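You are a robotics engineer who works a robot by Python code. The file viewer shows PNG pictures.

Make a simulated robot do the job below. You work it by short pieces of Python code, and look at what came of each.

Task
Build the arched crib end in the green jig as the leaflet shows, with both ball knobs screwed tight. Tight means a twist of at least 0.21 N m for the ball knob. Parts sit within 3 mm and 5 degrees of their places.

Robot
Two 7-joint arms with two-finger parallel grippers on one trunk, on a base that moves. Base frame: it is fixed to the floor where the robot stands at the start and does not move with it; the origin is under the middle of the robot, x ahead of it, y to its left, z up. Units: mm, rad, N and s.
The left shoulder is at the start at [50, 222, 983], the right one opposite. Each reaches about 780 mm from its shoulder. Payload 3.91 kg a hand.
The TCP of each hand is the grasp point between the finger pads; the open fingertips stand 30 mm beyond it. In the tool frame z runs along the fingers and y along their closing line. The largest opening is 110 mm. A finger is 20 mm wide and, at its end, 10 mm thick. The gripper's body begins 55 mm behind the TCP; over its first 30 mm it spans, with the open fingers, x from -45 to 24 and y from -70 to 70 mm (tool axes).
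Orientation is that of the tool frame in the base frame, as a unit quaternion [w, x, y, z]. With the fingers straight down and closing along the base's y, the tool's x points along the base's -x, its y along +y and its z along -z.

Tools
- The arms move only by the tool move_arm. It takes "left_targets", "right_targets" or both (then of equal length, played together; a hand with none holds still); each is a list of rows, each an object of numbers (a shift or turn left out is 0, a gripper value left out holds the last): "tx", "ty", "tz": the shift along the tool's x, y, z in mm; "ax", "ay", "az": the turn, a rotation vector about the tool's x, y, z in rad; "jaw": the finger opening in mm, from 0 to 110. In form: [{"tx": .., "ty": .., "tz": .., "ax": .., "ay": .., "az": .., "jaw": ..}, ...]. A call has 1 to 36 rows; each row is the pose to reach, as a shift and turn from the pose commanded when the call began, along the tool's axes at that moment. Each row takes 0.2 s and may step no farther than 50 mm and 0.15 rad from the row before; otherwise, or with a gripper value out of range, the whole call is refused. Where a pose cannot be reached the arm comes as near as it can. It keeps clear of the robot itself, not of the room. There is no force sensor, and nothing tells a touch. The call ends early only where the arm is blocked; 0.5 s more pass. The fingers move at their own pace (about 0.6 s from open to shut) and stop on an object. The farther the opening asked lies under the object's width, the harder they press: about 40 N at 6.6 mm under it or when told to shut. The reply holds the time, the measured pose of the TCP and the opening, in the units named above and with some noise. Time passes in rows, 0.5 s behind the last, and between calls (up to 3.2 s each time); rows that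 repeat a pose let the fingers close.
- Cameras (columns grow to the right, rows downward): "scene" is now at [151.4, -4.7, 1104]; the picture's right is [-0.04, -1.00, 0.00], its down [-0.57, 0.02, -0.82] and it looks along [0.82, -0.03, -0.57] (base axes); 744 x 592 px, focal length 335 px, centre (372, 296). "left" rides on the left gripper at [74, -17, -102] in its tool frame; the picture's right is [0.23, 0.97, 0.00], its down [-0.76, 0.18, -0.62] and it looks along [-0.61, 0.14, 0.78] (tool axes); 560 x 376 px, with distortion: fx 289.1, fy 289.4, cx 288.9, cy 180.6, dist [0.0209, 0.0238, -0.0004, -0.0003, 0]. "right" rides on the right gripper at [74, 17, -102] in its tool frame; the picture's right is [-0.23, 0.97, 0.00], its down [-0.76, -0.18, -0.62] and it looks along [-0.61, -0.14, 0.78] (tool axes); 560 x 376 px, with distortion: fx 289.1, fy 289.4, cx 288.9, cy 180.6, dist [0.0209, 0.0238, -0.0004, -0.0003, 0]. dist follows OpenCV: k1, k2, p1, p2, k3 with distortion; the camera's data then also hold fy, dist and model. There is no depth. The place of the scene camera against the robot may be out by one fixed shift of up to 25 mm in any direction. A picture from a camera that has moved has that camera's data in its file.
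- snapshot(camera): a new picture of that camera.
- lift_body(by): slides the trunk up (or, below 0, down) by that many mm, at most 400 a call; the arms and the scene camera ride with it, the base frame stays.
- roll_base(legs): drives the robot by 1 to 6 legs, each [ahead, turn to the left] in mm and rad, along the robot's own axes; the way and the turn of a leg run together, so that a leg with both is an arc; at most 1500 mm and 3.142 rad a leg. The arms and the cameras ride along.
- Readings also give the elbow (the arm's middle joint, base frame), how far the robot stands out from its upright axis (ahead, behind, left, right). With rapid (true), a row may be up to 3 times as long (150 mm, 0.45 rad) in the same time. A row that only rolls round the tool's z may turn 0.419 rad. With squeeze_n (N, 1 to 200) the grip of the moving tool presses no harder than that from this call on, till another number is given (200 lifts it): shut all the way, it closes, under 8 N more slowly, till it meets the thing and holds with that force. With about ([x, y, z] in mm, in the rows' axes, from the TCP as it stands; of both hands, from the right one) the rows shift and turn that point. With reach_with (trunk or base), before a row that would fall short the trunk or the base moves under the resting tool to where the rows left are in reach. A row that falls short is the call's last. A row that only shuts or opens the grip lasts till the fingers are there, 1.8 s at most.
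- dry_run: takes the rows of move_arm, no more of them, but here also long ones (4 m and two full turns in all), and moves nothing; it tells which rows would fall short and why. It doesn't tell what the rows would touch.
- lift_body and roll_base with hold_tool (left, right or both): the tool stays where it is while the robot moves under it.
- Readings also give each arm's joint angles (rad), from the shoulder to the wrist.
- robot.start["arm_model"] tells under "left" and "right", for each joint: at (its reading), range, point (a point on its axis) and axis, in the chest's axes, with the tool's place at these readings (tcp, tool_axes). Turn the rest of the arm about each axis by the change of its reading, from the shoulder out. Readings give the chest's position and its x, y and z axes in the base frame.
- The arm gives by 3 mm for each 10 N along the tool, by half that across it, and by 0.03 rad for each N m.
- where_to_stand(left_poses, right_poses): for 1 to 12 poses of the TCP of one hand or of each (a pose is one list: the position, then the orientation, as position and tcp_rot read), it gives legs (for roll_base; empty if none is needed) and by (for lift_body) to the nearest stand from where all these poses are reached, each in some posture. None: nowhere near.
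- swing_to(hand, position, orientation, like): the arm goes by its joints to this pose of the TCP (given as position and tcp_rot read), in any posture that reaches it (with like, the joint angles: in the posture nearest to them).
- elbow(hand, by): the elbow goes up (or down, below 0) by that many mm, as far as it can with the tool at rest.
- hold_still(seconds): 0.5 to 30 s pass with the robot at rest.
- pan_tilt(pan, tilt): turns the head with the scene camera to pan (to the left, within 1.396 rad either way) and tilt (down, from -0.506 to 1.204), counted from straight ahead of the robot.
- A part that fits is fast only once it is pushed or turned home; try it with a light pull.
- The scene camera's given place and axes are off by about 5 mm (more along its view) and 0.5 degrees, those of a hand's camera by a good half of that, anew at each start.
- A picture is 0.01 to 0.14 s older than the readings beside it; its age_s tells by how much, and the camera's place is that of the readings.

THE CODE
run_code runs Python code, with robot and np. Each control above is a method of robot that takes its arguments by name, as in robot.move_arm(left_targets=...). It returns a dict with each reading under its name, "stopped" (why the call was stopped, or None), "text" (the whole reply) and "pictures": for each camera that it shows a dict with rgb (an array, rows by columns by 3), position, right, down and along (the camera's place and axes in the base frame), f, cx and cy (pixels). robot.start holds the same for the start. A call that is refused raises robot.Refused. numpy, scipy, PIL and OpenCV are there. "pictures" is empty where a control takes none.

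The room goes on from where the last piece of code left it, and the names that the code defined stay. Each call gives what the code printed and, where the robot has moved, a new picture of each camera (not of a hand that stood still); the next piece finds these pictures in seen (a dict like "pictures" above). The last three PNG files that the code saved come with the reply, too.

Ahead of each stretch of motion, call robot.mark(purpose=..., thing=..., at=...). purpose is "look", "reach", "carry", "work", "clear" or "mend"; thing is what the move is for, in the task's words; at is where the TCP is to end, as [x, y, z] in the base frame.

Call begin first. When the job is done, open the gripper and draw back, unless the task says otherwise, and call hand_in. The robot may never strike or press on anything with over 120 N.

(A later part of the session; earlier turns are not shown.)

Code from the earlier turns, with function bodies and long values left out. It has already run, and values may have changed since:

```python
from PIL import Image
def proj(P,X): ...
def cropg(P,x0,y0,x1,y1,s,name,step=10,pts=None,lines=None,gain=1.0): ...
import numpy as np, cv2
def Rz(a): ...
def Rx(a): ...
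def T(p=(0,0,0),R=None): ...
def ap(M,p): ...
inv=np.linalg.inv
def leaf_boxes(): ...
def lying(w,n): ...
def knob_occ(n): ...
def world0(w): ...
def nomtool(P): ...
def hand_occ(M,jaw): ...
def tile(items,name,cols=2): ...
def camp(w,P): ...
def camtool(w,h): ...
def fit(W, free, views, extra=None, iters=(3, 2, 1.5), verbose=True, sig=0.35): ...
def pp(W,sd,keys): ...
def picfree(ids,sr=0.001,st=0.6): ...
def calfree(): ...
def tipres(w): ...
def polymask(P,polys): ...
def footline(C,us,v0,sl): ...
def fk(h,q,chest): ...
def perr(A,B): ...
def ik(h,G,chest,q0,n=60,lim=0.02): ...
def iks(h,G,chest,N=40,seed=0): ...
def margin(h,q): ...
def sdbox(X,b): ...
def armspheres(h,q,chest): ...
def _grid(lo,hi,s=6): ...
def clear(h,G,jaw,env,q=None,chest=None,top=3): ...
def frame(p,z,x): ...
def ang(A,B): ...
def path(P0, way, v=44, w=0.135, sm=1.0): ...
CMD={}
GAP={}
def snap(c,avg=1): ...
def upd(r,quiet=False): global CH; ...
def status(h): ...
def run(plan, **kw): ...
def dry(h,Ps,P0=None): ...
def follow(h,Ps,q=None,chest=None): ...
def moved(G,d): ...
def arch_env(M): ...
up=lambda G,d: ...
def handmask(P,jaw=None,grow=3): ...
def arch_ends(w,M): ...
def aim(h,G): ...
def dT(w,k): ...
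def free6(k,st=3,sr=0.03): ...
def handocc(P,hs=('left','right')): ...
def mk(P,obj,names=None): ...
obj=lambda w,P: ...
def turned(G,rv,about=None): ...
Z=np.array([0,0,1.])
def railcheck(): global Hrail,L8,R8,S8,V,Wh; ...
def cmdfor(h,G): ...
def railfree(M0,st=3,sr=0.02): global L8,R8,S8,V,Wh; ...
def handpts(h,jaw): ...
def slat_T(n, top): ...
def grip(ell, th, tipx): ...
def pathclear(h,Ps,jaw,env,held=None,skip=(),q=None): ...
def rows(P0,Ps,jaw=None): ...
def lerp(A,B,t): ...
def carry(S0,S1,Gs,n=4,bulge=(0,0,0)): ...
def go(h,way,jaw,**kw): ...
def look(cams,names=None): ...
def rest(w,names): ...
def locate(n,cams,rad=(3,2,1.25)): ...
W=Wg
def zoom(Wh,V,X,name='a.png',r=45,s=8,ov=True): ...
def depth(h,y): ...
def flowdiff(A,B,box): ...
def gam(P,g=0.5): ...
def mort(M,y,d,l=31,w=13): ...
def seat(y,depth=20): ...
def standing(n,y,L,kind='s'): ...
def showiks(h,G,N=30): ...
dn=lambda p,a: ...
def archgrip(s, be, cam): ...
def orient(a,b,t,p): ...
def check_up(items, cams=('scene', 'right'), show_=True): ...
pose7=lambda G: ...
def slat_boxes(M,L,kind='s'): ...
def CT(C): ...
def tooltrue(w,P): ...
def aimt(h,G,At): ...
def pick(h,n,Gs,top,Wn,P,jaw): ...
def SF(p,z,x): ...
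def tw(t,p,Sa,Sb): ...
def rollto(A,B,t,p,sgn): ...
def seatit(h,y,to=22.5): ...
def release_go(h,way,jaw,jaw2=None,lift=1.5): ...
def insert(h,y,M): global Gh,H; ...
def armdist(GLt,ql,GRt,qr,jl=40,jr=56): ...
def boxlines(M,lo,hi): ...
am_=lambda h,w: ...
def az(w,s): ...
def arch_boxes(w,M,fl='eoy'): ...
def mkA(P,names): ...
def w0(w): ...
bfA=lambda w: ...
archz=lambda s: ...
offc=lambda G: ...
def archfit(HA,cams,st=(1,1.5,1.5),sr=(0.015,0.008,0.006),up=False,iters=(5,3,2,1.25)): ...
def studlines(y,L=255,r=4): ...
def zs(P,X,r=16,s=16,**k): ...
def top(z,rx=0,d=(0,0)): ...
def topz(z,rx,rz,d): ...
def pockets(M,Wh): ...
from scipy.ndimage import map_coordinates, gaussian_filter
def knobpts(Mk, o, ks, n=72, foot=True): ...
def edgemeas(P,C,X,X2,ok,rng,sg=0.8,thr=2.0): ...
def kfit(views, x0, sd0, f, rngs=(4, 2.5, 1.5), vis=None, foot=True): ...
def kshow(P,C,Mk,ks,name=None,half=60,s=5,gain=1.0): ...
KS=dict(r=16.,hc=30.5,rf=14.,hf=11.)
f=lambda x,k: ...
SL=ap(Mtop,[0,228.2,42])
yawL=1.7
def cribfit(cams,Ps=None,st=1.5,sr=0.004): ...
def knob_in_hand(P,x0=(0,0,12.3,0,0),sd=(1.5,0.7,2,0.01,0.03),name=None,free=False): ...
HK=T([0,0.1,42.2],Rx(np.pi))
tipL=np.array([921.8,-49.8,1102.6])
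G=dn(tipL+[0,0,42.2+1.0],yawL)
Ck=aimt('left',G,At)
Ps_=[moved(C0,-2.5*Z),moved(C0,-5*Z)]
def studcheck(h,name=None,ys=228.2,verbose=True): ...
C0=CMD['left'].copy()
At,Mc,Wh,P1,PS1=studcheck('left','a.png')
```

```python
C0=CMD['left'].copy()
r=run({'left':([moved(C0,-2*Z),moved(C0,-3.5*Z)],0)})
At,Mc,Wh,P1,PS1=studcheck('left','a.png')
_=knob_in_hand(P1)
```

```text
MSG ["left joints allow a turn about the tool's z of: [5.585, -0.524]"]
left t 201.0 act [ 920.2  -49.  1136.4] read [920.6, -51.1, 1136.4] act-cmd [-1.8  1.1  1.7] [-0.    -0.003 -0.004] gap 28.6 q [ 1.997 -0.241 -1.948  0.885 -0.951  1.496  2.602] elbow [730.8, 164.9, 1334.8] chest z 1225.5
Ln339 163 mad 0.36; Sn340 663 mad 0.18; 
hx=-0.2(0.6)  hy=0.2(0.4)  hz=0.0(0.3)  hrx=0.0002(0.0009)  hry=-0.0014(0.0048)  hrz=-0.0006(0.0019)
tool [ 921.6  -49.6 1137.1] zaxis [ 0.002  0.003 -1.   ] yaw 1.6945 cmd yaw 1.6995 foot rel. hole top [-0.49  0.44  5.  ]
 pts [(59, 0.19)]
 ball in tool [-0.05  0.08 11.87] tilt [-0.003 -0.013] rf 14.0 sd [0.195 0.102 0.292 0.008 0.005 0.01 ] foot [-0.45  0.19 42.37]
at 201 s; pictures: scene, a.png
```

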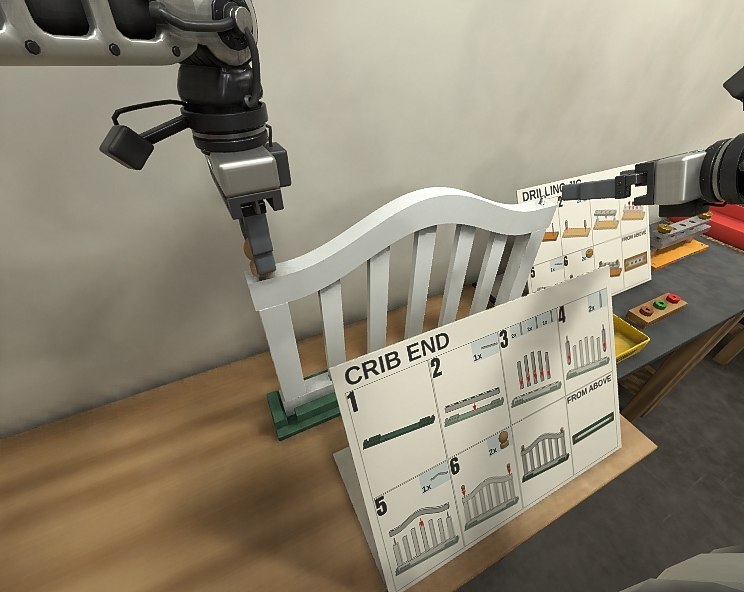

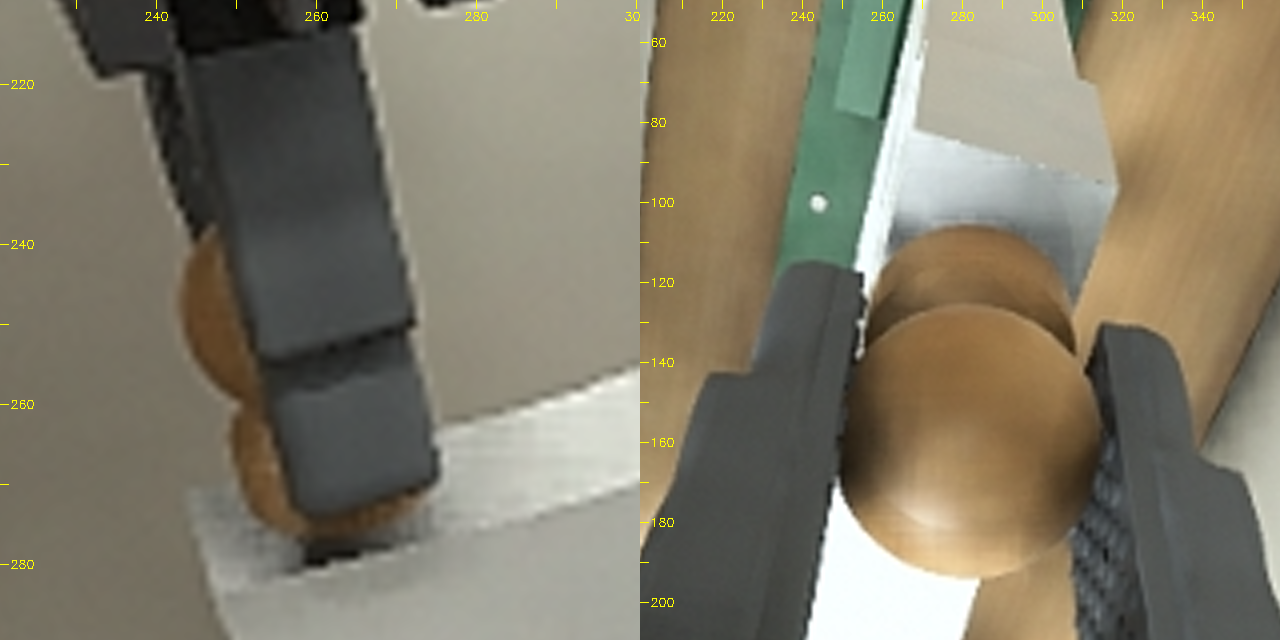

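```python
def roll(C0,ang,dz=0.0,step=0.415):
    n=int(np.ceil(abs(ang)/step-1e-9));return [C0@T([0,0,dz*(i+1)/n],Rz(ang*(i+1)/n)) for i in range(n)]
C0=CMD['left'].copy()
robot.mark(purpose='work',thing='ball knob',at=(SL+[0,0,42]).round().tolist())
Ps_=roll(C0,4.98,0.0)
print(rows(C0,Ps_[-2:],[0,0]))
r=run({'left':(Ps_,0)},squeeze_n=25)
At,Mc,Wh,P1,PS1=studcheck('left','a.png')
_=knob_in_hand(P1)
```

```text
[{'tx': 0.0, 'ty': -0.0, 'tz': 0.0, 'ax': 0.0, 'ay': 0.0, 'az': -1.71819, 'jaw': 0.0}, {'tx': 0.0, 'ty': -0.0, 'tz': 0.0, 'ax': -0.0, 'ay': -0.0, 'az': -1.30319, 'jaw': 0.0}]
MSG ["left joints allow a turn about the tool's z of: [0.698, -5.411]"]
left t 203.8 act [ 921.8  -51.8 1135.2] read [921.6, -50.9, 1134.4] act-cmd [-0.2 -1.7  0.5] [-0.006 -0.001  0.005] gap 28.6 q [ 1.805 -0.204 -1.583  0.883 -1.356  1.67  -2.292] elbow [748.2, 176.3, 1293.1] chest z 1225.9
Ln343 690 mad 0.21; Sn344 660 mad 0.17; 
hx=0.4(0.4)  hy=0.1(0.5)  hz=0.1(0.2)  hrx=0.0002(0.0009)  hry=-0.0005(0.0020)  hrz=-0.0010(0.0014)
tool [ 922.3  -50.  1135.6] zaxis [-0.001 -0.002 -1.   ] yaw 3.0079 cmd yaw 3.0027 foot rel. hole top [-0.76  0.05  3.46]
 pts [(59, 0.16)]
 ball in tool [-0.39  0.15 12.45] tilt [ 0.016 -0.014] rf 14.0 sd [0.191 0.095 0.281 0.009 0.005 0.01 ] foot [-0.82 -0.33 42.94]
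at 204 s; pictures: scene, left, a.png
```

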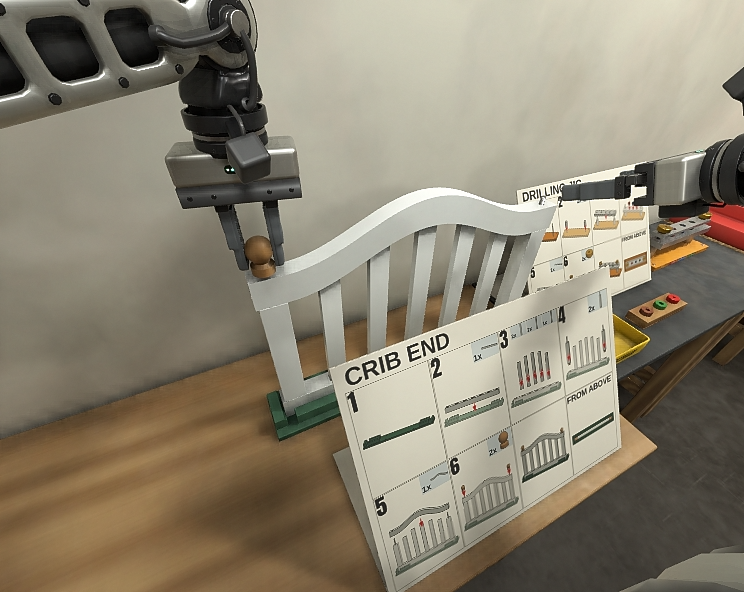

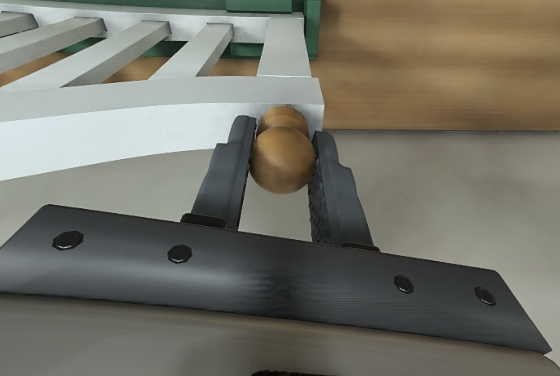

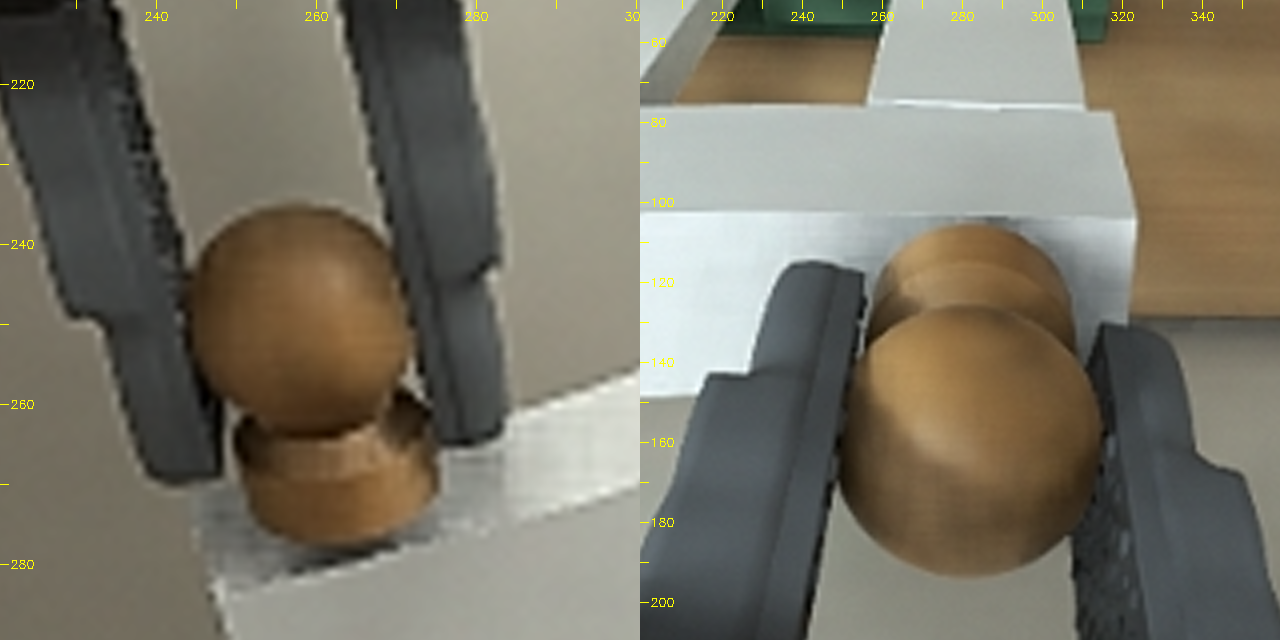

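```python
def stroke(C0,back,fwd,up=0.0,down=0.0,jo=42):
    A=roll(C0,-back,-up);B=roll(A[-1],fwd,down)
    return [C0]+A+[A[-1]]+B,[jo]*(1+len(A))+[0]*(1+len(B))
C0=CMD['left'].copy()
Ps_,J=stroke(C0,4.98,5.39,up=1.5,down=2.0)
print(len(Ps_),dry('left',Ps_))
```

```text
27 every row is in reach
at 204 s; pictures: scene
```

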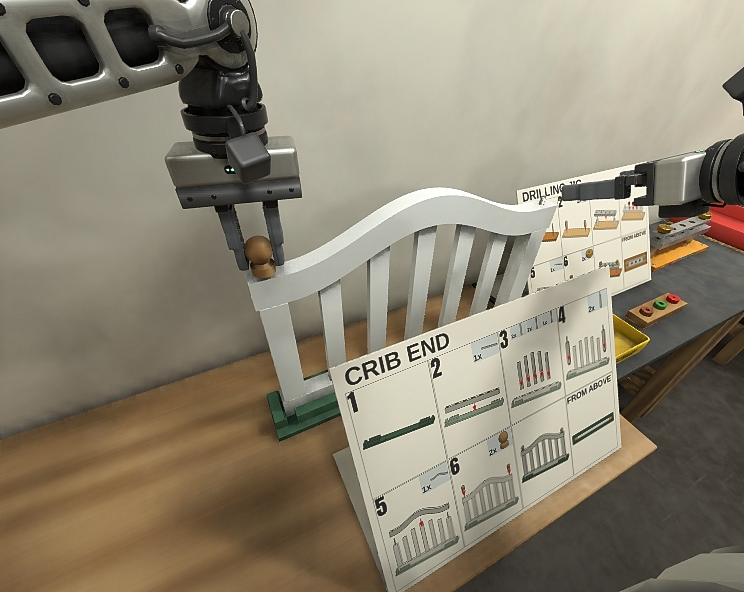

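```python
Ps_,J=stroke(C0,4.98,5.25,up=1.5,down=2.0)
robot.mark(purpose='work',thing='ball knob',at=(SL+[0,0,44]).round().tolist())
r=run({'left':(Ps_,J)},squeeze_n=25)
def knobcheck(h,ys,name='a.png'):
    global HK
    At,Mc,Wh,P,PS=studcheck(h,name,ys)
    H=knob_in_hand(P);D=inv(Mc)@At@H
    b=ap(D,[0,0,KS['hc']])-[0,ys,42+KS['hc']]
    print(' ball rel. seat',b.round(2))
    return At,Mc,Wh,P,PS
At,Mc,Wh,P2,PS2=knobcheck('left',228.2)
```

```text
MSG ["left joints allow a turn about the tool's z of: [0.349, -5.76]"]
left t 210.9 act [ 920.3  -49.9 1135.7] read [920.7, -51.9, 1133.3] act-cmd [-1.7  0.2  1.5] [-0.005  0.002 -0.007] gap 28.8 q [ 1.784 -0.202 -1.55   0.888 -1.393  1.686 -2.569] elbow [750.2, 177.6, 1287.0] chest z 1226.4
Ln347 698 mad 0.16; Sn348 654 mad 0.17; 
hx=0.3(0.4)  hy=-0.1(0.5)  hz=0.1(0.3)  hrx=0.0002(0.0009)  hry=-0.0011(0.0024)  hrz=-0.0023(0.0013)
tool [ 921.8  -49.8 1135.3] zaxis [-0.002 -0.001 -1.   ] yaw 2.7284 cmd yaw 2.7327 foot rel. hole top [-1.44  0.44  3.14]
 pts [(60, 0.12)]
 ball in tool [-0.76  0.14 12.29] tilt [ 0.007 -0.006] rf 14.0 sd [0.196 0.099 0.281 0.008 0.006 0.01 ] foot [-0.95 -0.08 42.79]
 ball rel. seat [-0.67  0.15  2.55]
at 211 s; pictures: scene, left, a.png
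```

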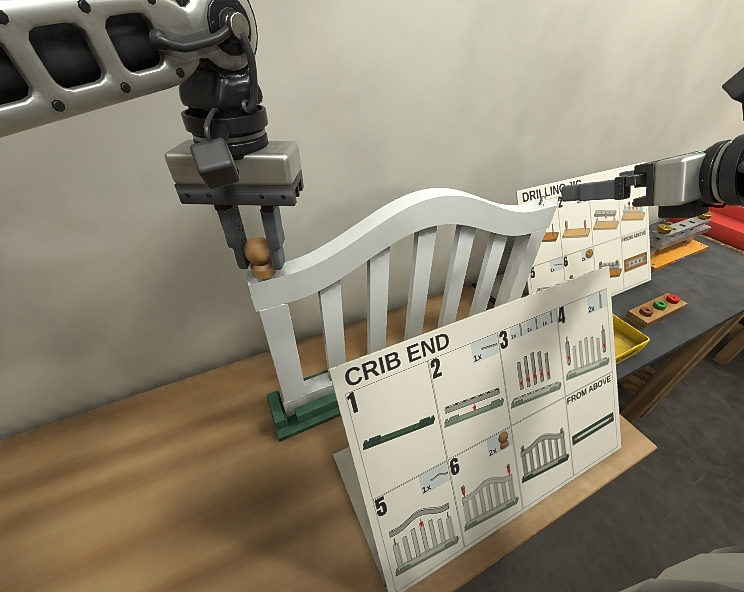

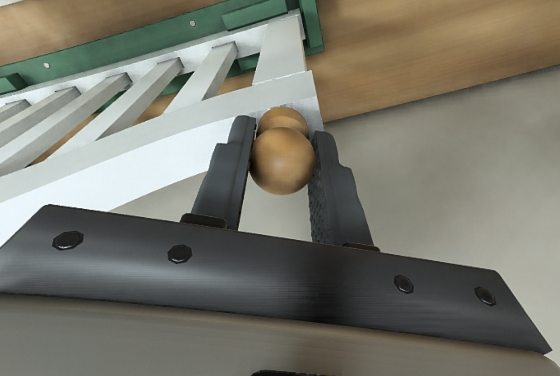

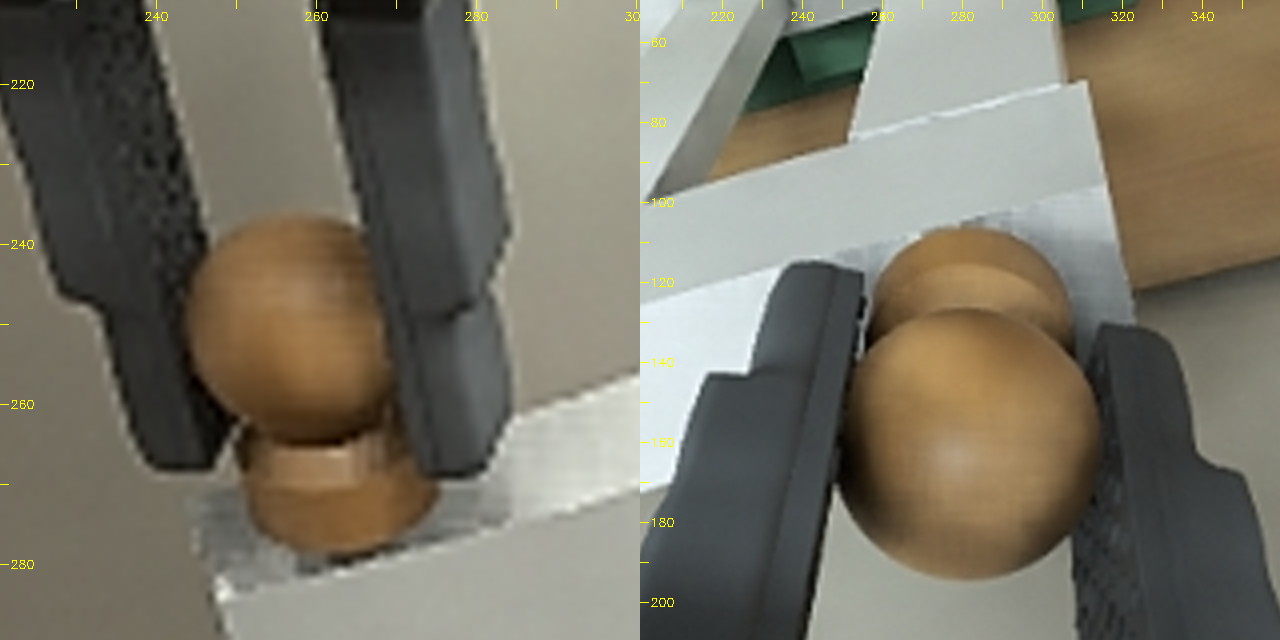

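```python
def ballscene(PS,Mc,Wh,ys,z0=2.0,At=None):
    C=camp(Wh,PS);f=lambda x,k:(Mc@T([x[0],ys+x[1],42+x[2]]),KS)
    def vis(P,C,X):
        if At is None: return np.ones(len(X),bool)
        o=C['position'];ok=np.ones(len(X),bool)
        for t in np.linspace(-0.08,0.08,33):
            Y=ap(inv(At),X+(X-o)*t);ok&=~((np.abs(Y[:,0])<12)&(np.abs(Y[:,1])>12.5)&(np.abs(Y[:,1])<32)&(Y[:,2]<32))
        return ok
    x,s=kfit([(PS,C,0)],[-0.6,0.2,z0],[0.15,1,3],f,rngs=(2.5,1.5,1.25),vis=vis);print(' scene: knob over seat',x.round(2),s.round(2));return x
for P,PS in[(P1,PS1),(P2,PS2)]:
    Mc_,Wh_,V_=cribfit(None,[P,PS]);ballscene(PS,Mc_,Wh_,228.2,3,tooltrue(Wh_,P))
```

```text
Ln343 690 mad 0.21; Sn344 660 mad 0.17; 
hx=0.4(0.4)  hy=0.1(0.5)  hz=0.1(0.2)  hrx=0.0002(0.0009)  hry=-0.0005(0.0020)  hrz=-0.0010(0.0014)
 pts [(50, 0.18)]
 scene: knob over seat [-0.59  0.    3.47] [0.15 0.2  0.16]
Ln347 698 mad 0.16; Sn348 654 mad 0.17; 
hx=0.3(0.4)  hy=-0.1(0.5)  hz=0.1(0.3)  hrx=0.0002(0.0009)  hry=-0.0011(0.0024)  hrz=-0.0023(0.0013)
 pts [(47, 0.48)]
 scene: knob over seat [-0.6   0.24  2.23] [0.15 0.22 0.19]
at 211 s; pictures: none, as the robot has not moved
```

```python
C0=CMD['left'].copy()
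Ps_,J=stroke(C0,5.25,5.25,up=0.8,down=1.6)
robot.mark(purpose='work',thing='ball knob',at=(SL+[0,0,43]).round().tolist())
r=run({'left':(Ps_,J)},squeeze_n=25)
At,Mc,Wh,P3,PS3=knobcheck('left',228.2);_=ballscene(PS3,Mc,Wh,228.2,1,At)
```

```text
MSG ["left joints allow a turn about the tool's z of: [0.349, -5.76]"]
left t 218.0 act [ 921.8  -51.2 1133.4] read [921.2, -49.6, 1133.2] act-cmd [-0.2 -1.1  0. ] [-0.004  0.002 -0.004] gap 29.5 q [ 1.789 -0.204 -1.557  0.883 -1.384  1.686 -2.569] elbow [749.5, 174.4, 1284.9] chest z 1223.8
Ln351 697 mad 0.16; Sn352 666 mad 0.17; 
hx=0.3(0.4)  hy=-0.2(0.5)  hz=0.0(0.3)  hrx=0.0002(0.0009)  hry=-0.0008(0.0023)  hrz=-0.0022(0.0013)
tool [ 922.1  -50.1 1133.6] zaxis [-0.004  0.001 -1.   ] yaw 2.729 cmd yaw 2.7327 foot rel. hole top [-1.24  0.27  1.5 ]
 pts [(60, 0.16)]
 ball in tool [-0.46  0.12 11.82] tilt [-0.007 -0.011] rf 14.0 sd [0.191 0.095 0.275 0.008 0.005 0.01 ] foot [-0.79  0.32 42.32]
 ball rel. seat [-0.67  0.03  1.37]
 pts [(48, 0.43)]
 scene: knob over seat [-0.6   0.29  1.44] [0.15 0.21 0.17]
at 218 s; pictures: scene, a.png
```

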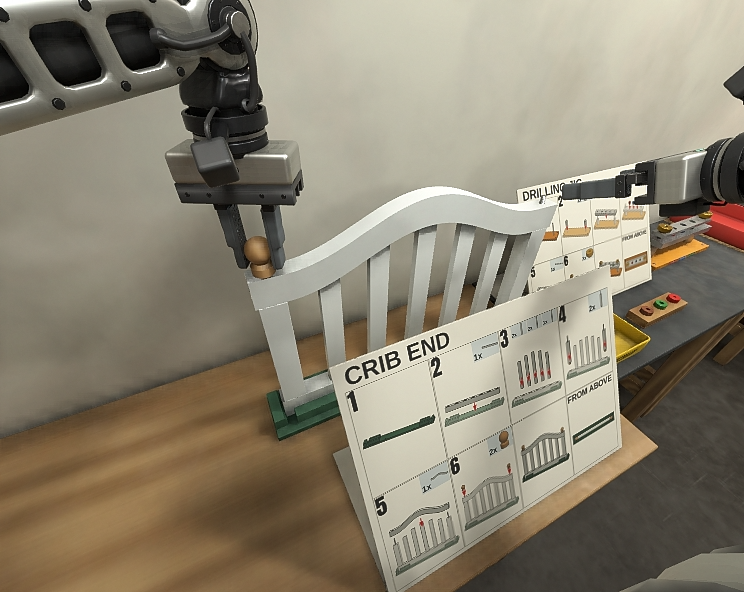

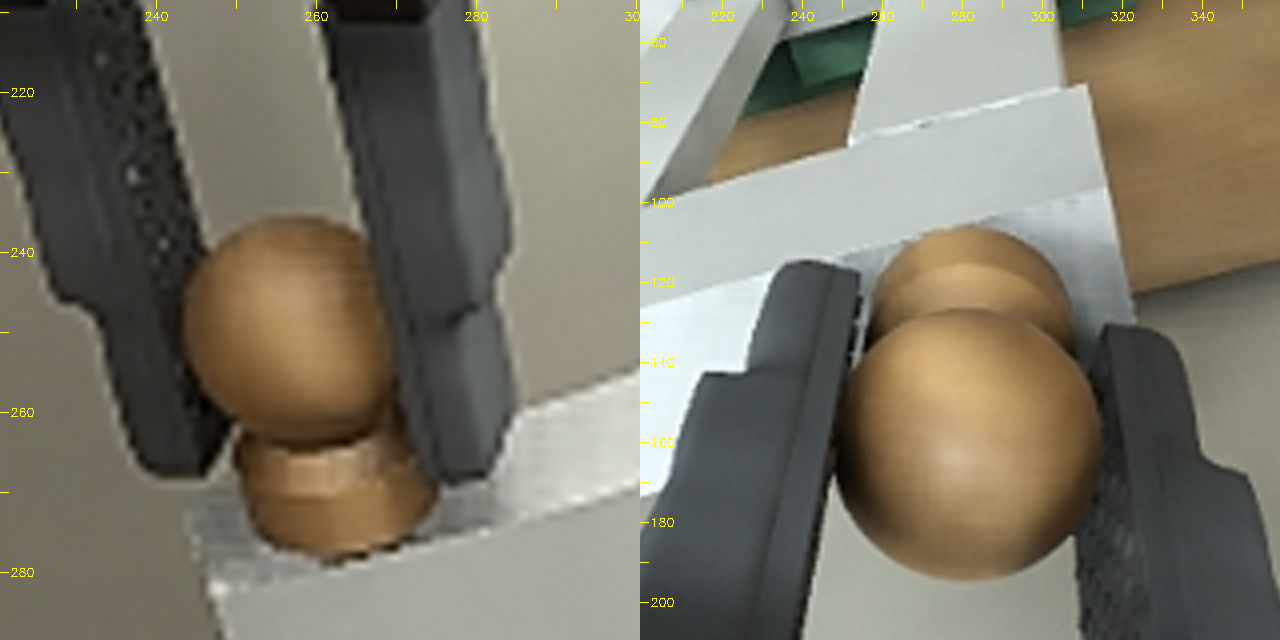

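```python
C0=CMD['left'].copy()
Ps_,J=stroke(C0,5.25,5.25,up=0.5,down=1.5)
robot.mark(purpose='work',thing='ball knob',at=(SL+[0,0,42]).round().tolist())
r=run({'left':(Ps_,J)},squeeze_n=15)
At,Mc,Wh,P4,PS4=knobcheck('left',228.2);_=ballscene(PS4,Mc,Wh,228.2,0.5,At)
```

```text
MSG ["left joints allow a turn about the tool's z of: [0.349, -5.76]"]
left t 225.5 act [ 920.8  -50.8 1132.9] read [922.0, -50.3, 1130.7] act-cmd [-1.2 -0.7  0.5] [-0.001  0.    -0.006] gap 30.3 q [ 1.787 -0.202 -1.567  0.892 -1.384  1.676 -2.566] elbow [746.7, 178.6, 1288.3] chest z 1226.4
Ln355 699 mad 0.16; Sn356 657 mad 0.17; 
hx=0.5(0.4)  hy=-0.2(0.5)  hz=0.1(0.3)  hrx=0.0002(0.0009)  hry=-0.0010(0.0024)  hrz=-0.0020(0.0013)
tool [ 922.   -50.2 1132.4] zaxis [-0.     0.005 -1.   ] yaw 2.7286 cmd yaw 2.7327 foot rel. hole top [-1.28  0.41  0.22]
 pts [(60, 0.11)]
 ball in tool [-0.74  0.17 11.58] tilt [-0.004 -0.01 ] rf 14.0 sd [0.188 0.096 0.27  0.008 0.005 0.01 ] foot [-1.03  0.28 42.08]
 ball rel. seat [-0.56 -0.01  0.33]
 pts [(48, 0.19)]
 scene: knob over seat [-0.61  0.19  0.39] [0.15 0.22 0.16]
at 225 s; pictures: scene, a.png
```

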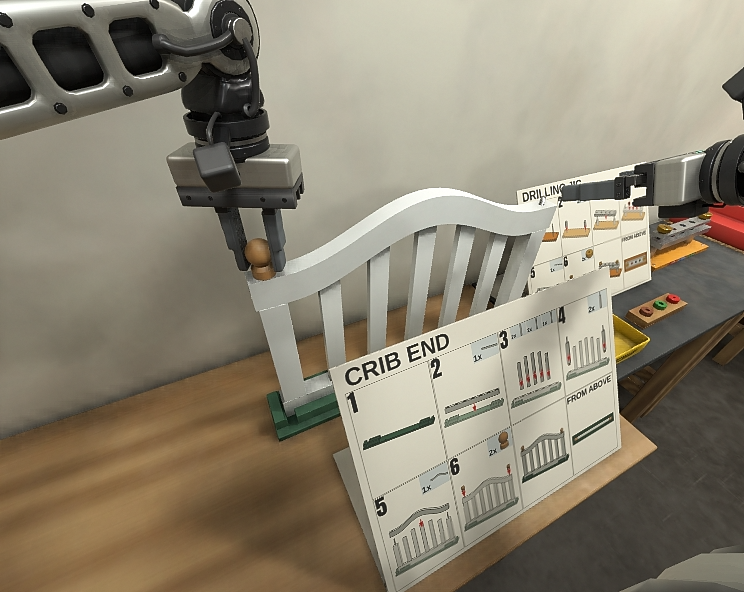

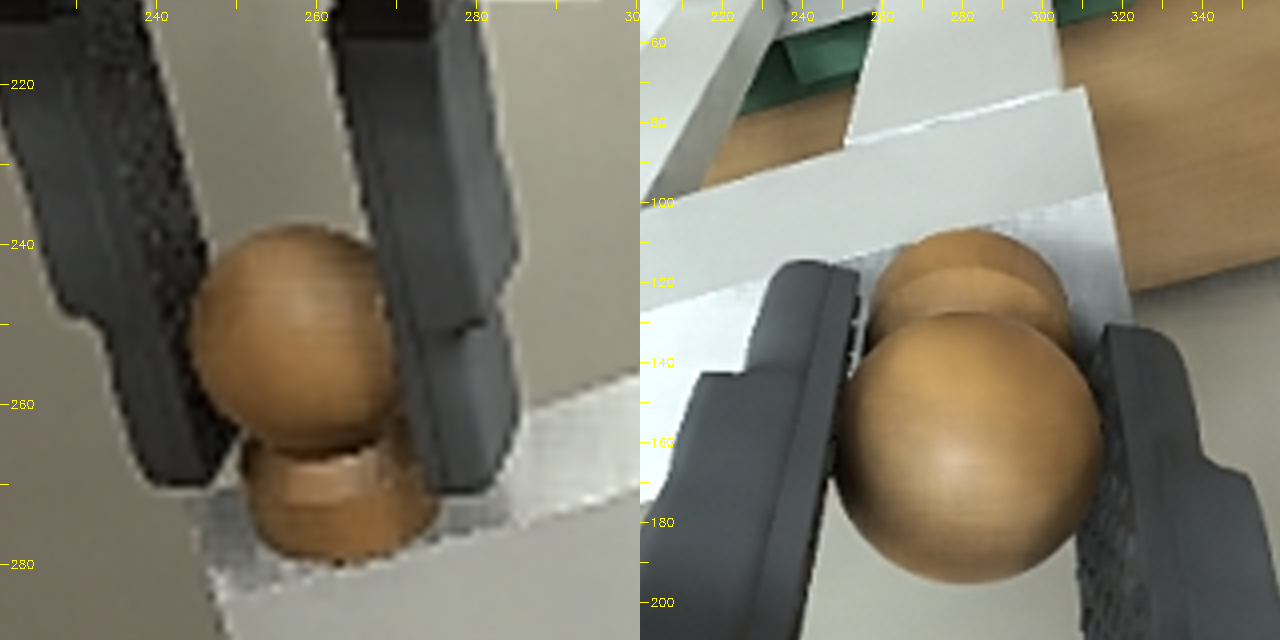

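```python
C0=CMD['left'].copy()
Ps_,J=stroke(C0,4.15,4.15,up=0.5,down=0.9)
robot.mark(purpose='work',thing='ball knob',at=(SL+[0,0,42]).round().tolist())
r=run({'left':(Ps_,J)},squeeze_n=15)
At,Mc,Wh,P5,PS5=knobcheck('left',228.2);_=ballscene(PS5,Mc,Wh,228.2,0.0,At)
```

```text
MSG ["left joints allow a turn about the tool's z of: [0.349, -5.76]"]
left t 231.8 act [ 921.3  -50.7 1132.8] read [922.5, -50.1, 1130.7] act-cmd [-0.7 -0.6  0.8] [-0.     0.001 -0.004] gap 29.4 q [ 1.789 -0.206 -1.566  0.885 -1.384  1.679 -2.567] elbow [748.7, 175.0, 1286.8] chest z 1225.4
Ln359 689 mad 0.15; Sn360 657 mad 0.17; 
hx=0.9(0.4)  hy=-0.1(0.5)  hz=0.1(0.3)  hrx=0.0003(0.0009)  hry=0.0024(0.0024)  hrz=-0.0034(0.0013)
tool [ 922.2  -50.3 1132.4] zaxis [-0.     0.006 -1.   ] yaw 2.7284 cmd yaw 2.7327 foot rel. hole top [-1.88  0.3   0.19]
 pts [(60, 0.16)]
 ball in tool [-1.78  0.2  12.48] tilt [-0.007 -0.007] rf 14.0 sd [0.208 0.103 0.297 0.008 0.005 0.01 ] foot [-1.98  0.41 42.98]
 ball rel. seat [-0.34 -0.6  -0.59]
 pts [(47, 0.2)]
 scene: knob over seat [-0.59  0.04 -0.19] [0.15 0.22 0.16]
at 232 s; pictures: scene, a.png
```

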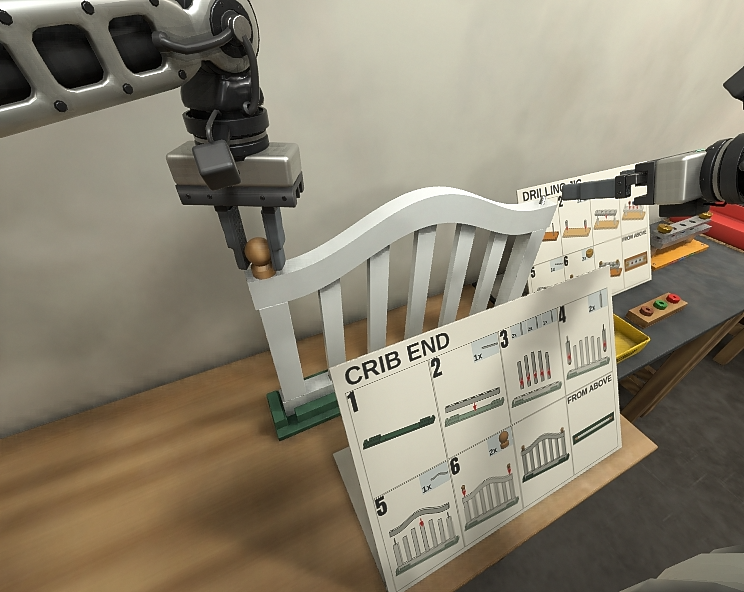

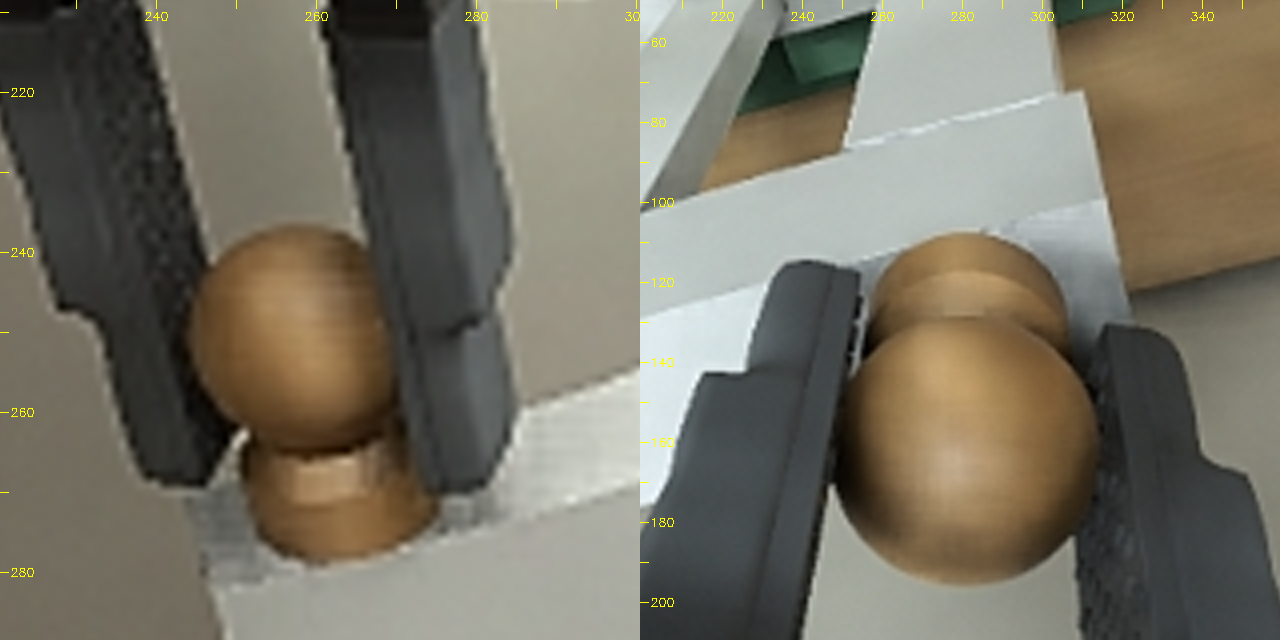

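```python
def grain(P,c=(281,150),h=55,s=4,g=9):
    im=P['rgb'].astype(float).mean(2);im=np.log(im+5)
    d=gaussian_filter(im,0.7)-gaussian_filter(im,4)
    d=d[c[1]-h:c[1]+h,c[0]-h:c[0]+h];d=cv2.resize(d,None,fx=s,fy=s,interpolation=cv2.INTER_CUBIC)
    return np.clip(128+d*g*255,0,255).astype(np.uint8)
P5a=snap('left',avg=8)
Image.fromarray(np.vstack([np.hstack([grain(P) for P in(P1,P2,P3)]),np.hstack([grain(P) for P in(P4,P5,P5a)])])).save('a.png')
```

```text
at 232 s; pictures: a.png
```

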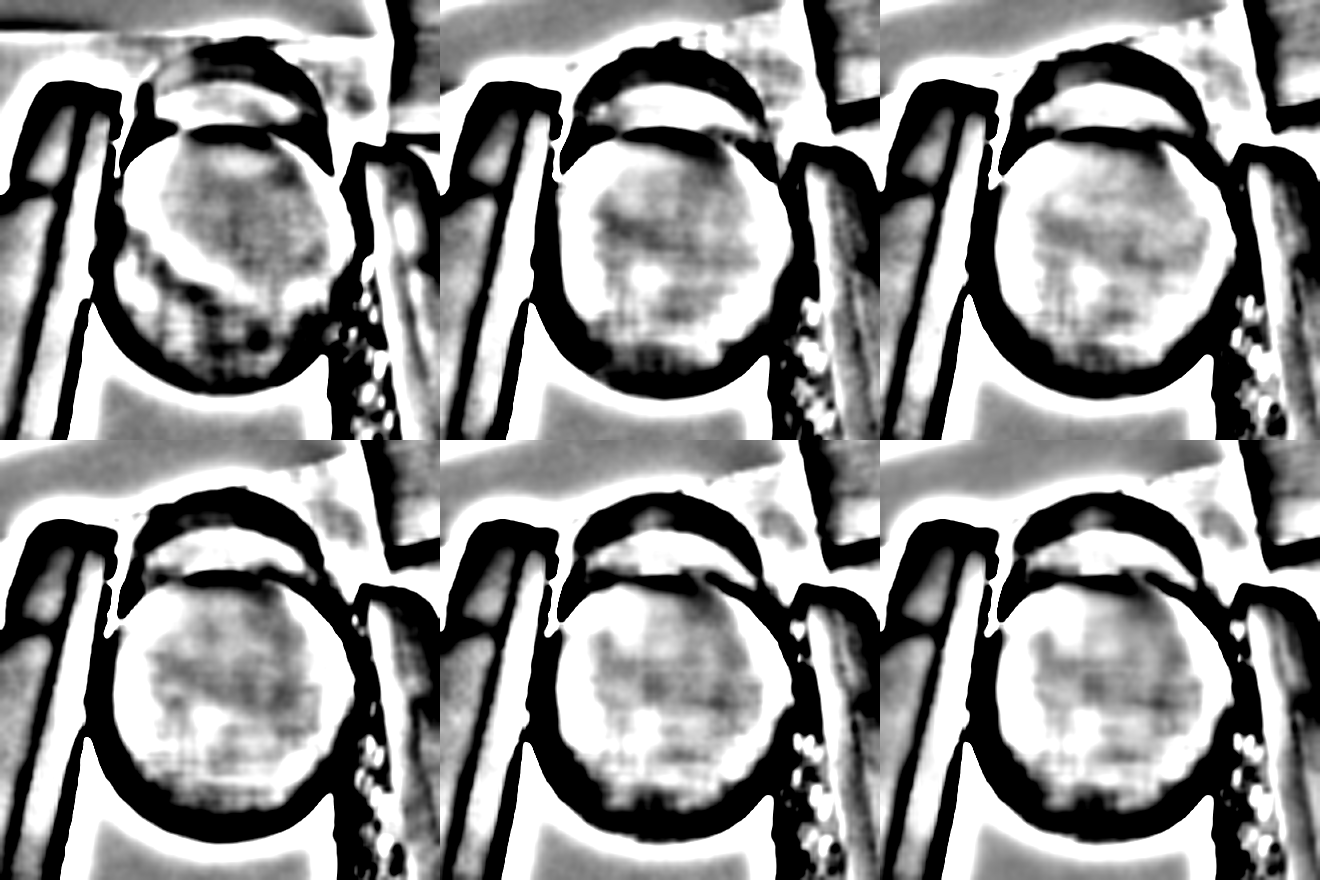

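```python
def unwrap(P,H=None):
    C=camp(W,P);At=tooltrue(W,P)
    sv=GAP[P['cam']]
    H=knob_in_hand(P) if H is None else H
    c=ap(At@H,[0,0,KS['hc']])
    az=np.radians(np.arange(0,360,2.));la=np.radians(np.arange(-10,80,2.))
    A,L=np.meshgrid(az,la);N=np.stack([np.cos(L)*np.cos(A),np.cos(L)*np.sin(A),np.sin(L)],-1);X=c+KS['r']*N
    v=C['position']-X;v/=np.linalg.norm(v,axis=2)[...,None];cs=(v*N).sum(2)
    q=proj(C,X.reshape(-1,3)).reshape(*A.shape,2)
    im=np.stack([map_coordinates(gaussian_filter(P['rgb'][...,k].astype(float),0.6),[q[...,1],q[...,0]],order=1) for k in range(3)],-1)
    ok=(cs>0.35)&(np.abs(ap(inv(At),X.reshape(-1,3))[:,1]).reshape(A.shape)<13)
    return np.log(im+3),ok
UW=[unwrap(P) for P in(P2,P3,P4,P5)]
mean=np.mean([u for u,ok in UW],0);okk=np.all([ok for u,ok in UW],0)
out=[]
for u,ok in UW:
    d=(u-mean).mean(2);d=d-d[okk].mean();out.append(np.where(okk,np.clip(128+d*255*8,0,255),0)[::-1])
Image.fromarray(cv2.resize(np.vstack(out).astype(np.uint8),None,fx=5,fy=5,interpolation=cv2.INTER_NEAREST)).save('a.png')
```

```text
pts [(60, 0.12)]
 ball in tool [-0.76  0.14 12.29] tilt [ 0.007 -0.006] rf 14.0 sd [0.196 0.099 0.281 0.008 0.006 0.01 ] foot [-0.95 -0.08 42.79]
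 pts [(60, 0.16)]
 ball in tool [-0.46  0.12 11.82] tilt [-0.007 -0.011] rf 14.0 sd [0.191 0.095 0.275 0.008 0.005 0.01 ] foot [-0.79  0.32 42.32]
 pts [(60, 0.11)]
 ball in tool [-0.74  0.17 11.58] tilt [-0.004 -0.01 ] rf 14.0 sd [0.188 0.096 0.27  0.008 0.005 0.01 ] foot [-1.03  0.28 42.08]
 pts [(60, 0.16)]
 ball in tool [-1.78  0.2  12.48] tilt [-0.007 -0.007] rf 14.0 sd [0.208 0.103 0.297 0.008 0.005 0.01 ] foot [-1.98  0.41 42.98]
at 232 s; pictures: a.png
```

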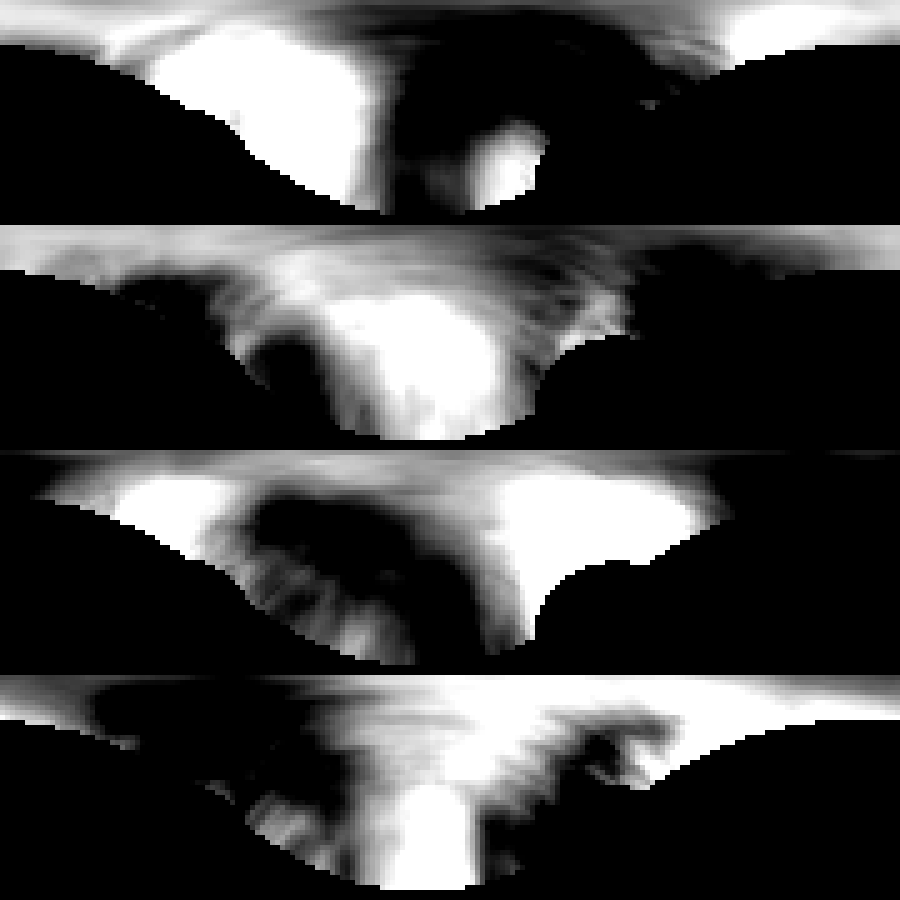

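```python
C0=CMD['left'].copy()
Ps_,J=stroke(C0,3.32,3.32,up=0.3,down=0.6)
robot.mark(purpose='work',thing='ball knob',at=(SL+[0,0,42]).round().tolist())
r=run({'left':(Ps_,J)},squeeze_n=15)
At,Mc,Wh,P6,PS6=knobcheck('left',228.2);_=ballscene(PS6,Mc,Wh,228.2,-0.3,At)
def uwshow(UW,name,g=4):
    mean=np.mean([u for u,ok in UW],0);okk=np.all([ok for u,ok in UW],0);out=[]
    for u,ok in UW:
        d=(u-mean).mean(2);d=d-d[okk].mean();out.append(np.where(okk,np.clip(128+d*255*g,0,255),0)[::-1])
    Image.fromarray(cv2.resize(np.vstack(out).astype(np.uint8),None,fx=5,fy=4,interpolation=cv2.INTER_NEAREST)).save(name)
UW.append(unwrap(P6));uwshow(UW,'b.png')
```

```text
MSG ["left joints allow a turn about the tool's z of: [0.349, -5.76]"]
left t 237.8 act [ 920.8  -50.7 1132.2] read [920.3, -50.6, 1130.5] act-cmd [-1.2 -0.6  0.5] [ 0.     0.002 -0.006] gap 29.0 q [ 1.775 -0.202 -1.55   0.892 -1.405  1.686 -2.564] elbow [749.1, 177.5, 1287.5] chest z 1227.9
Ln364 690 mad 0.16; Sn365 658 mad 0.18; 
hx=0.3(0.4)  hy=-0.2(0.5)  hz=0.0(0.3)  hrx=0.0001(0.0009)  hry=-0.0013(0.0024)  hrz=-0.0009(0.0013)
tool [ 922.   -50.1 1131.7] zaxis [-0.002  0.005 -1.   ] yaw 2.7281 cmd yaw 2.7327 foot rel. hole top [-0.9   0.48 -0.35]
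 pts [(58, 0.11)]
 ball in tool [-0.45  0.14 11.9 ] tilt [-0.005 -0.015] rf 14.0 sd [0.19  0.097 0.275 0.008 0.005 0.01 ] foot [-0.9   0.31 42.39]
 ball rel. seat [-0.38  0.14 -0.55]
 pts [(48, 0.2)]
 scene: knob over seat [-0.58  0.72 -0.04] [0.15 0.22 0.16]
 pts [(58, 0.11)]
 ball in tool [-0.45  0.14 11.9 ] tilt [-0.005 -0.015] rf 14.0 sd [0.19  0.097 0.275 0.008 0.005 0.01 ] foot [-0.9   0.31 42.39]
at 238 s; pictures: scene, a.png, b.png
```

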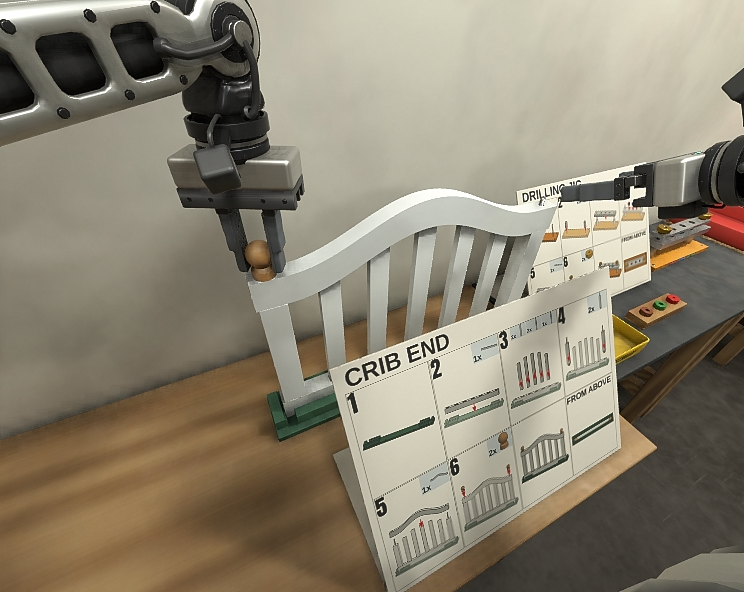

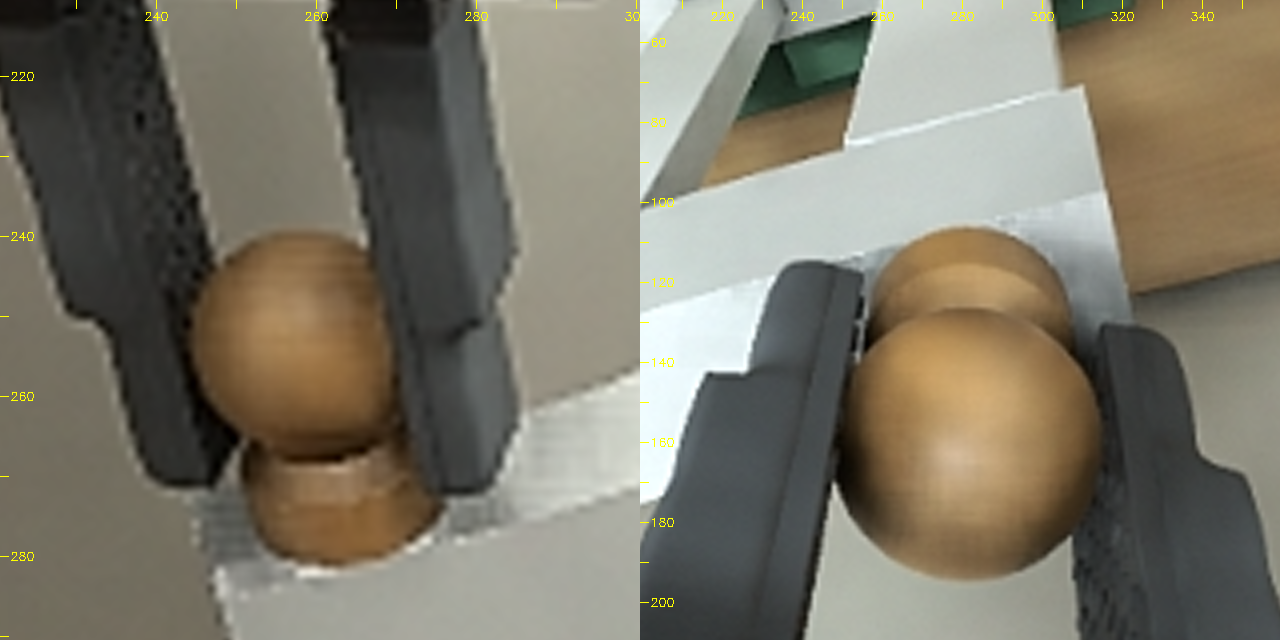

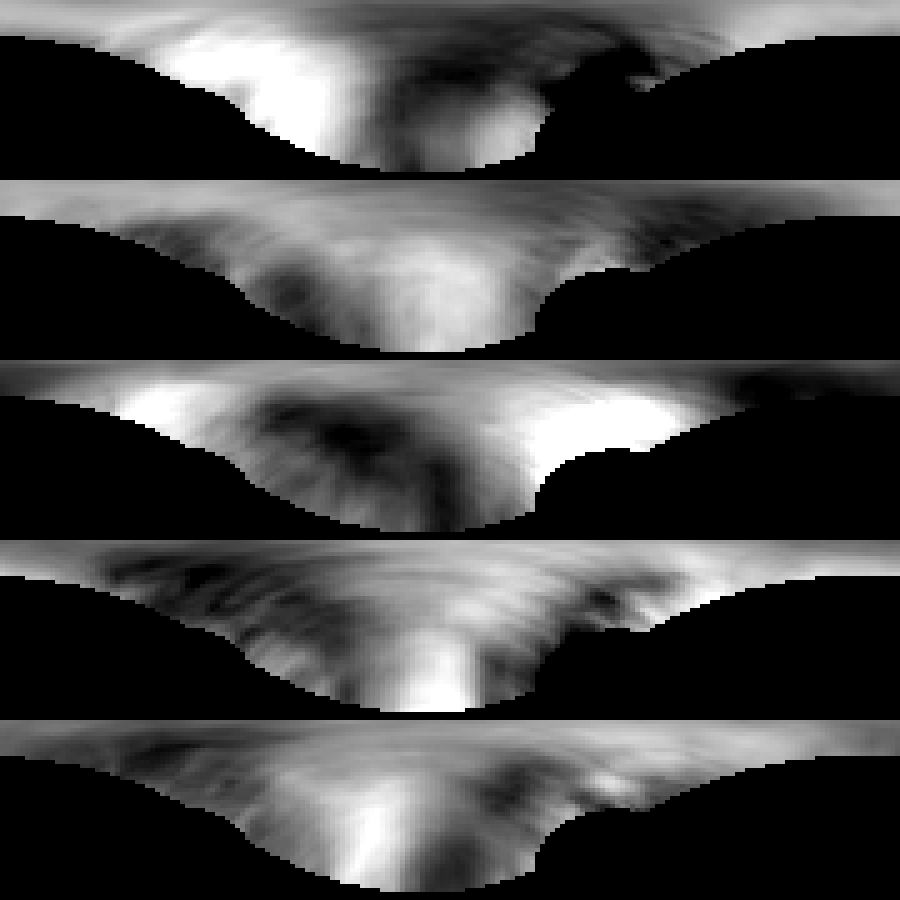

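```python
C0=CMD['left'].copy()
Ps_,J=stroke(C0,1.66,1.66,up=0.0,down=0.0)
robot.mark(purpose='work',thing='ball knob',at=(SL+[0,0,42]).round().tolist())
r=run({'left':(Ps_,J)},squeeze_n=30)
At,Mc,Wh,P7,PS7=knobcheck('left',228.2);_=ballscene(PS7,Mc,Wh,228.2,-0.3,At)
UW.append(unwrap(P7));uwshow(UW,'b.png')
```

```text
MSG ["left joints allow a turn about the tool's z of: [0.349, -5.76]"]
left t 241.5 act [ 921.4  -50.4 1131.3] read [920.7, -50.6, 1130.6] act-cmd [-0.6 -0.3 -0.4] [-0.002 -0.003  0.004] gap 30.1 q [ 1.791 -0.204 -1.564  0.885 -1.384  1.681 -2.559] elbow [749.7, 176.2, 1285.3] chest z 1223.9
Ln368 685 mad 0.16; Sn369 664 mad 0.17; 
hx=-0.2(0.4)  hy=-0.2(0.5)  hz=-0.0(0.3)  hrx=0.0002(0.0009)  hry=-0.0002(0.0024)  hrz=-0.0044(0.0013)
tool [ 922.5  -49.9 1131.3] zaxis [-0.001  0.003 -1.   ] yaw 2.7387 cmd yaw 2.7327 foot rel. hole top [-0.65  0.6  -0.77]
 pts [(60, 0.12)]
 ball in tool [-0.57  0.14 12.03] tilt [-0.007 -0.01 ] rf 14.0 sd [0.193 0.094 0.277 0.008 0.005 0.01 ] foot [-0.89  0.36 42.53]
 ball rel. seat [-0.1   0.28 -1.1 ]
 pts [(48, 0.21)]
 scene: knob over seat [-0.58  0.47 -0.25] [0.15 0.23 0.16]
 pts [(60, 0.12)]
 ball in tool [-0.57  0.14 12.03] tilt [-0.007 -0.01 ] rf 14.0 sd [0.193 0.094 0.277 0.008 0.005 0.01 ] foot [-0.89  0.36 42.53]
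at 242 s; pictures: scene, a.png, b.png
```

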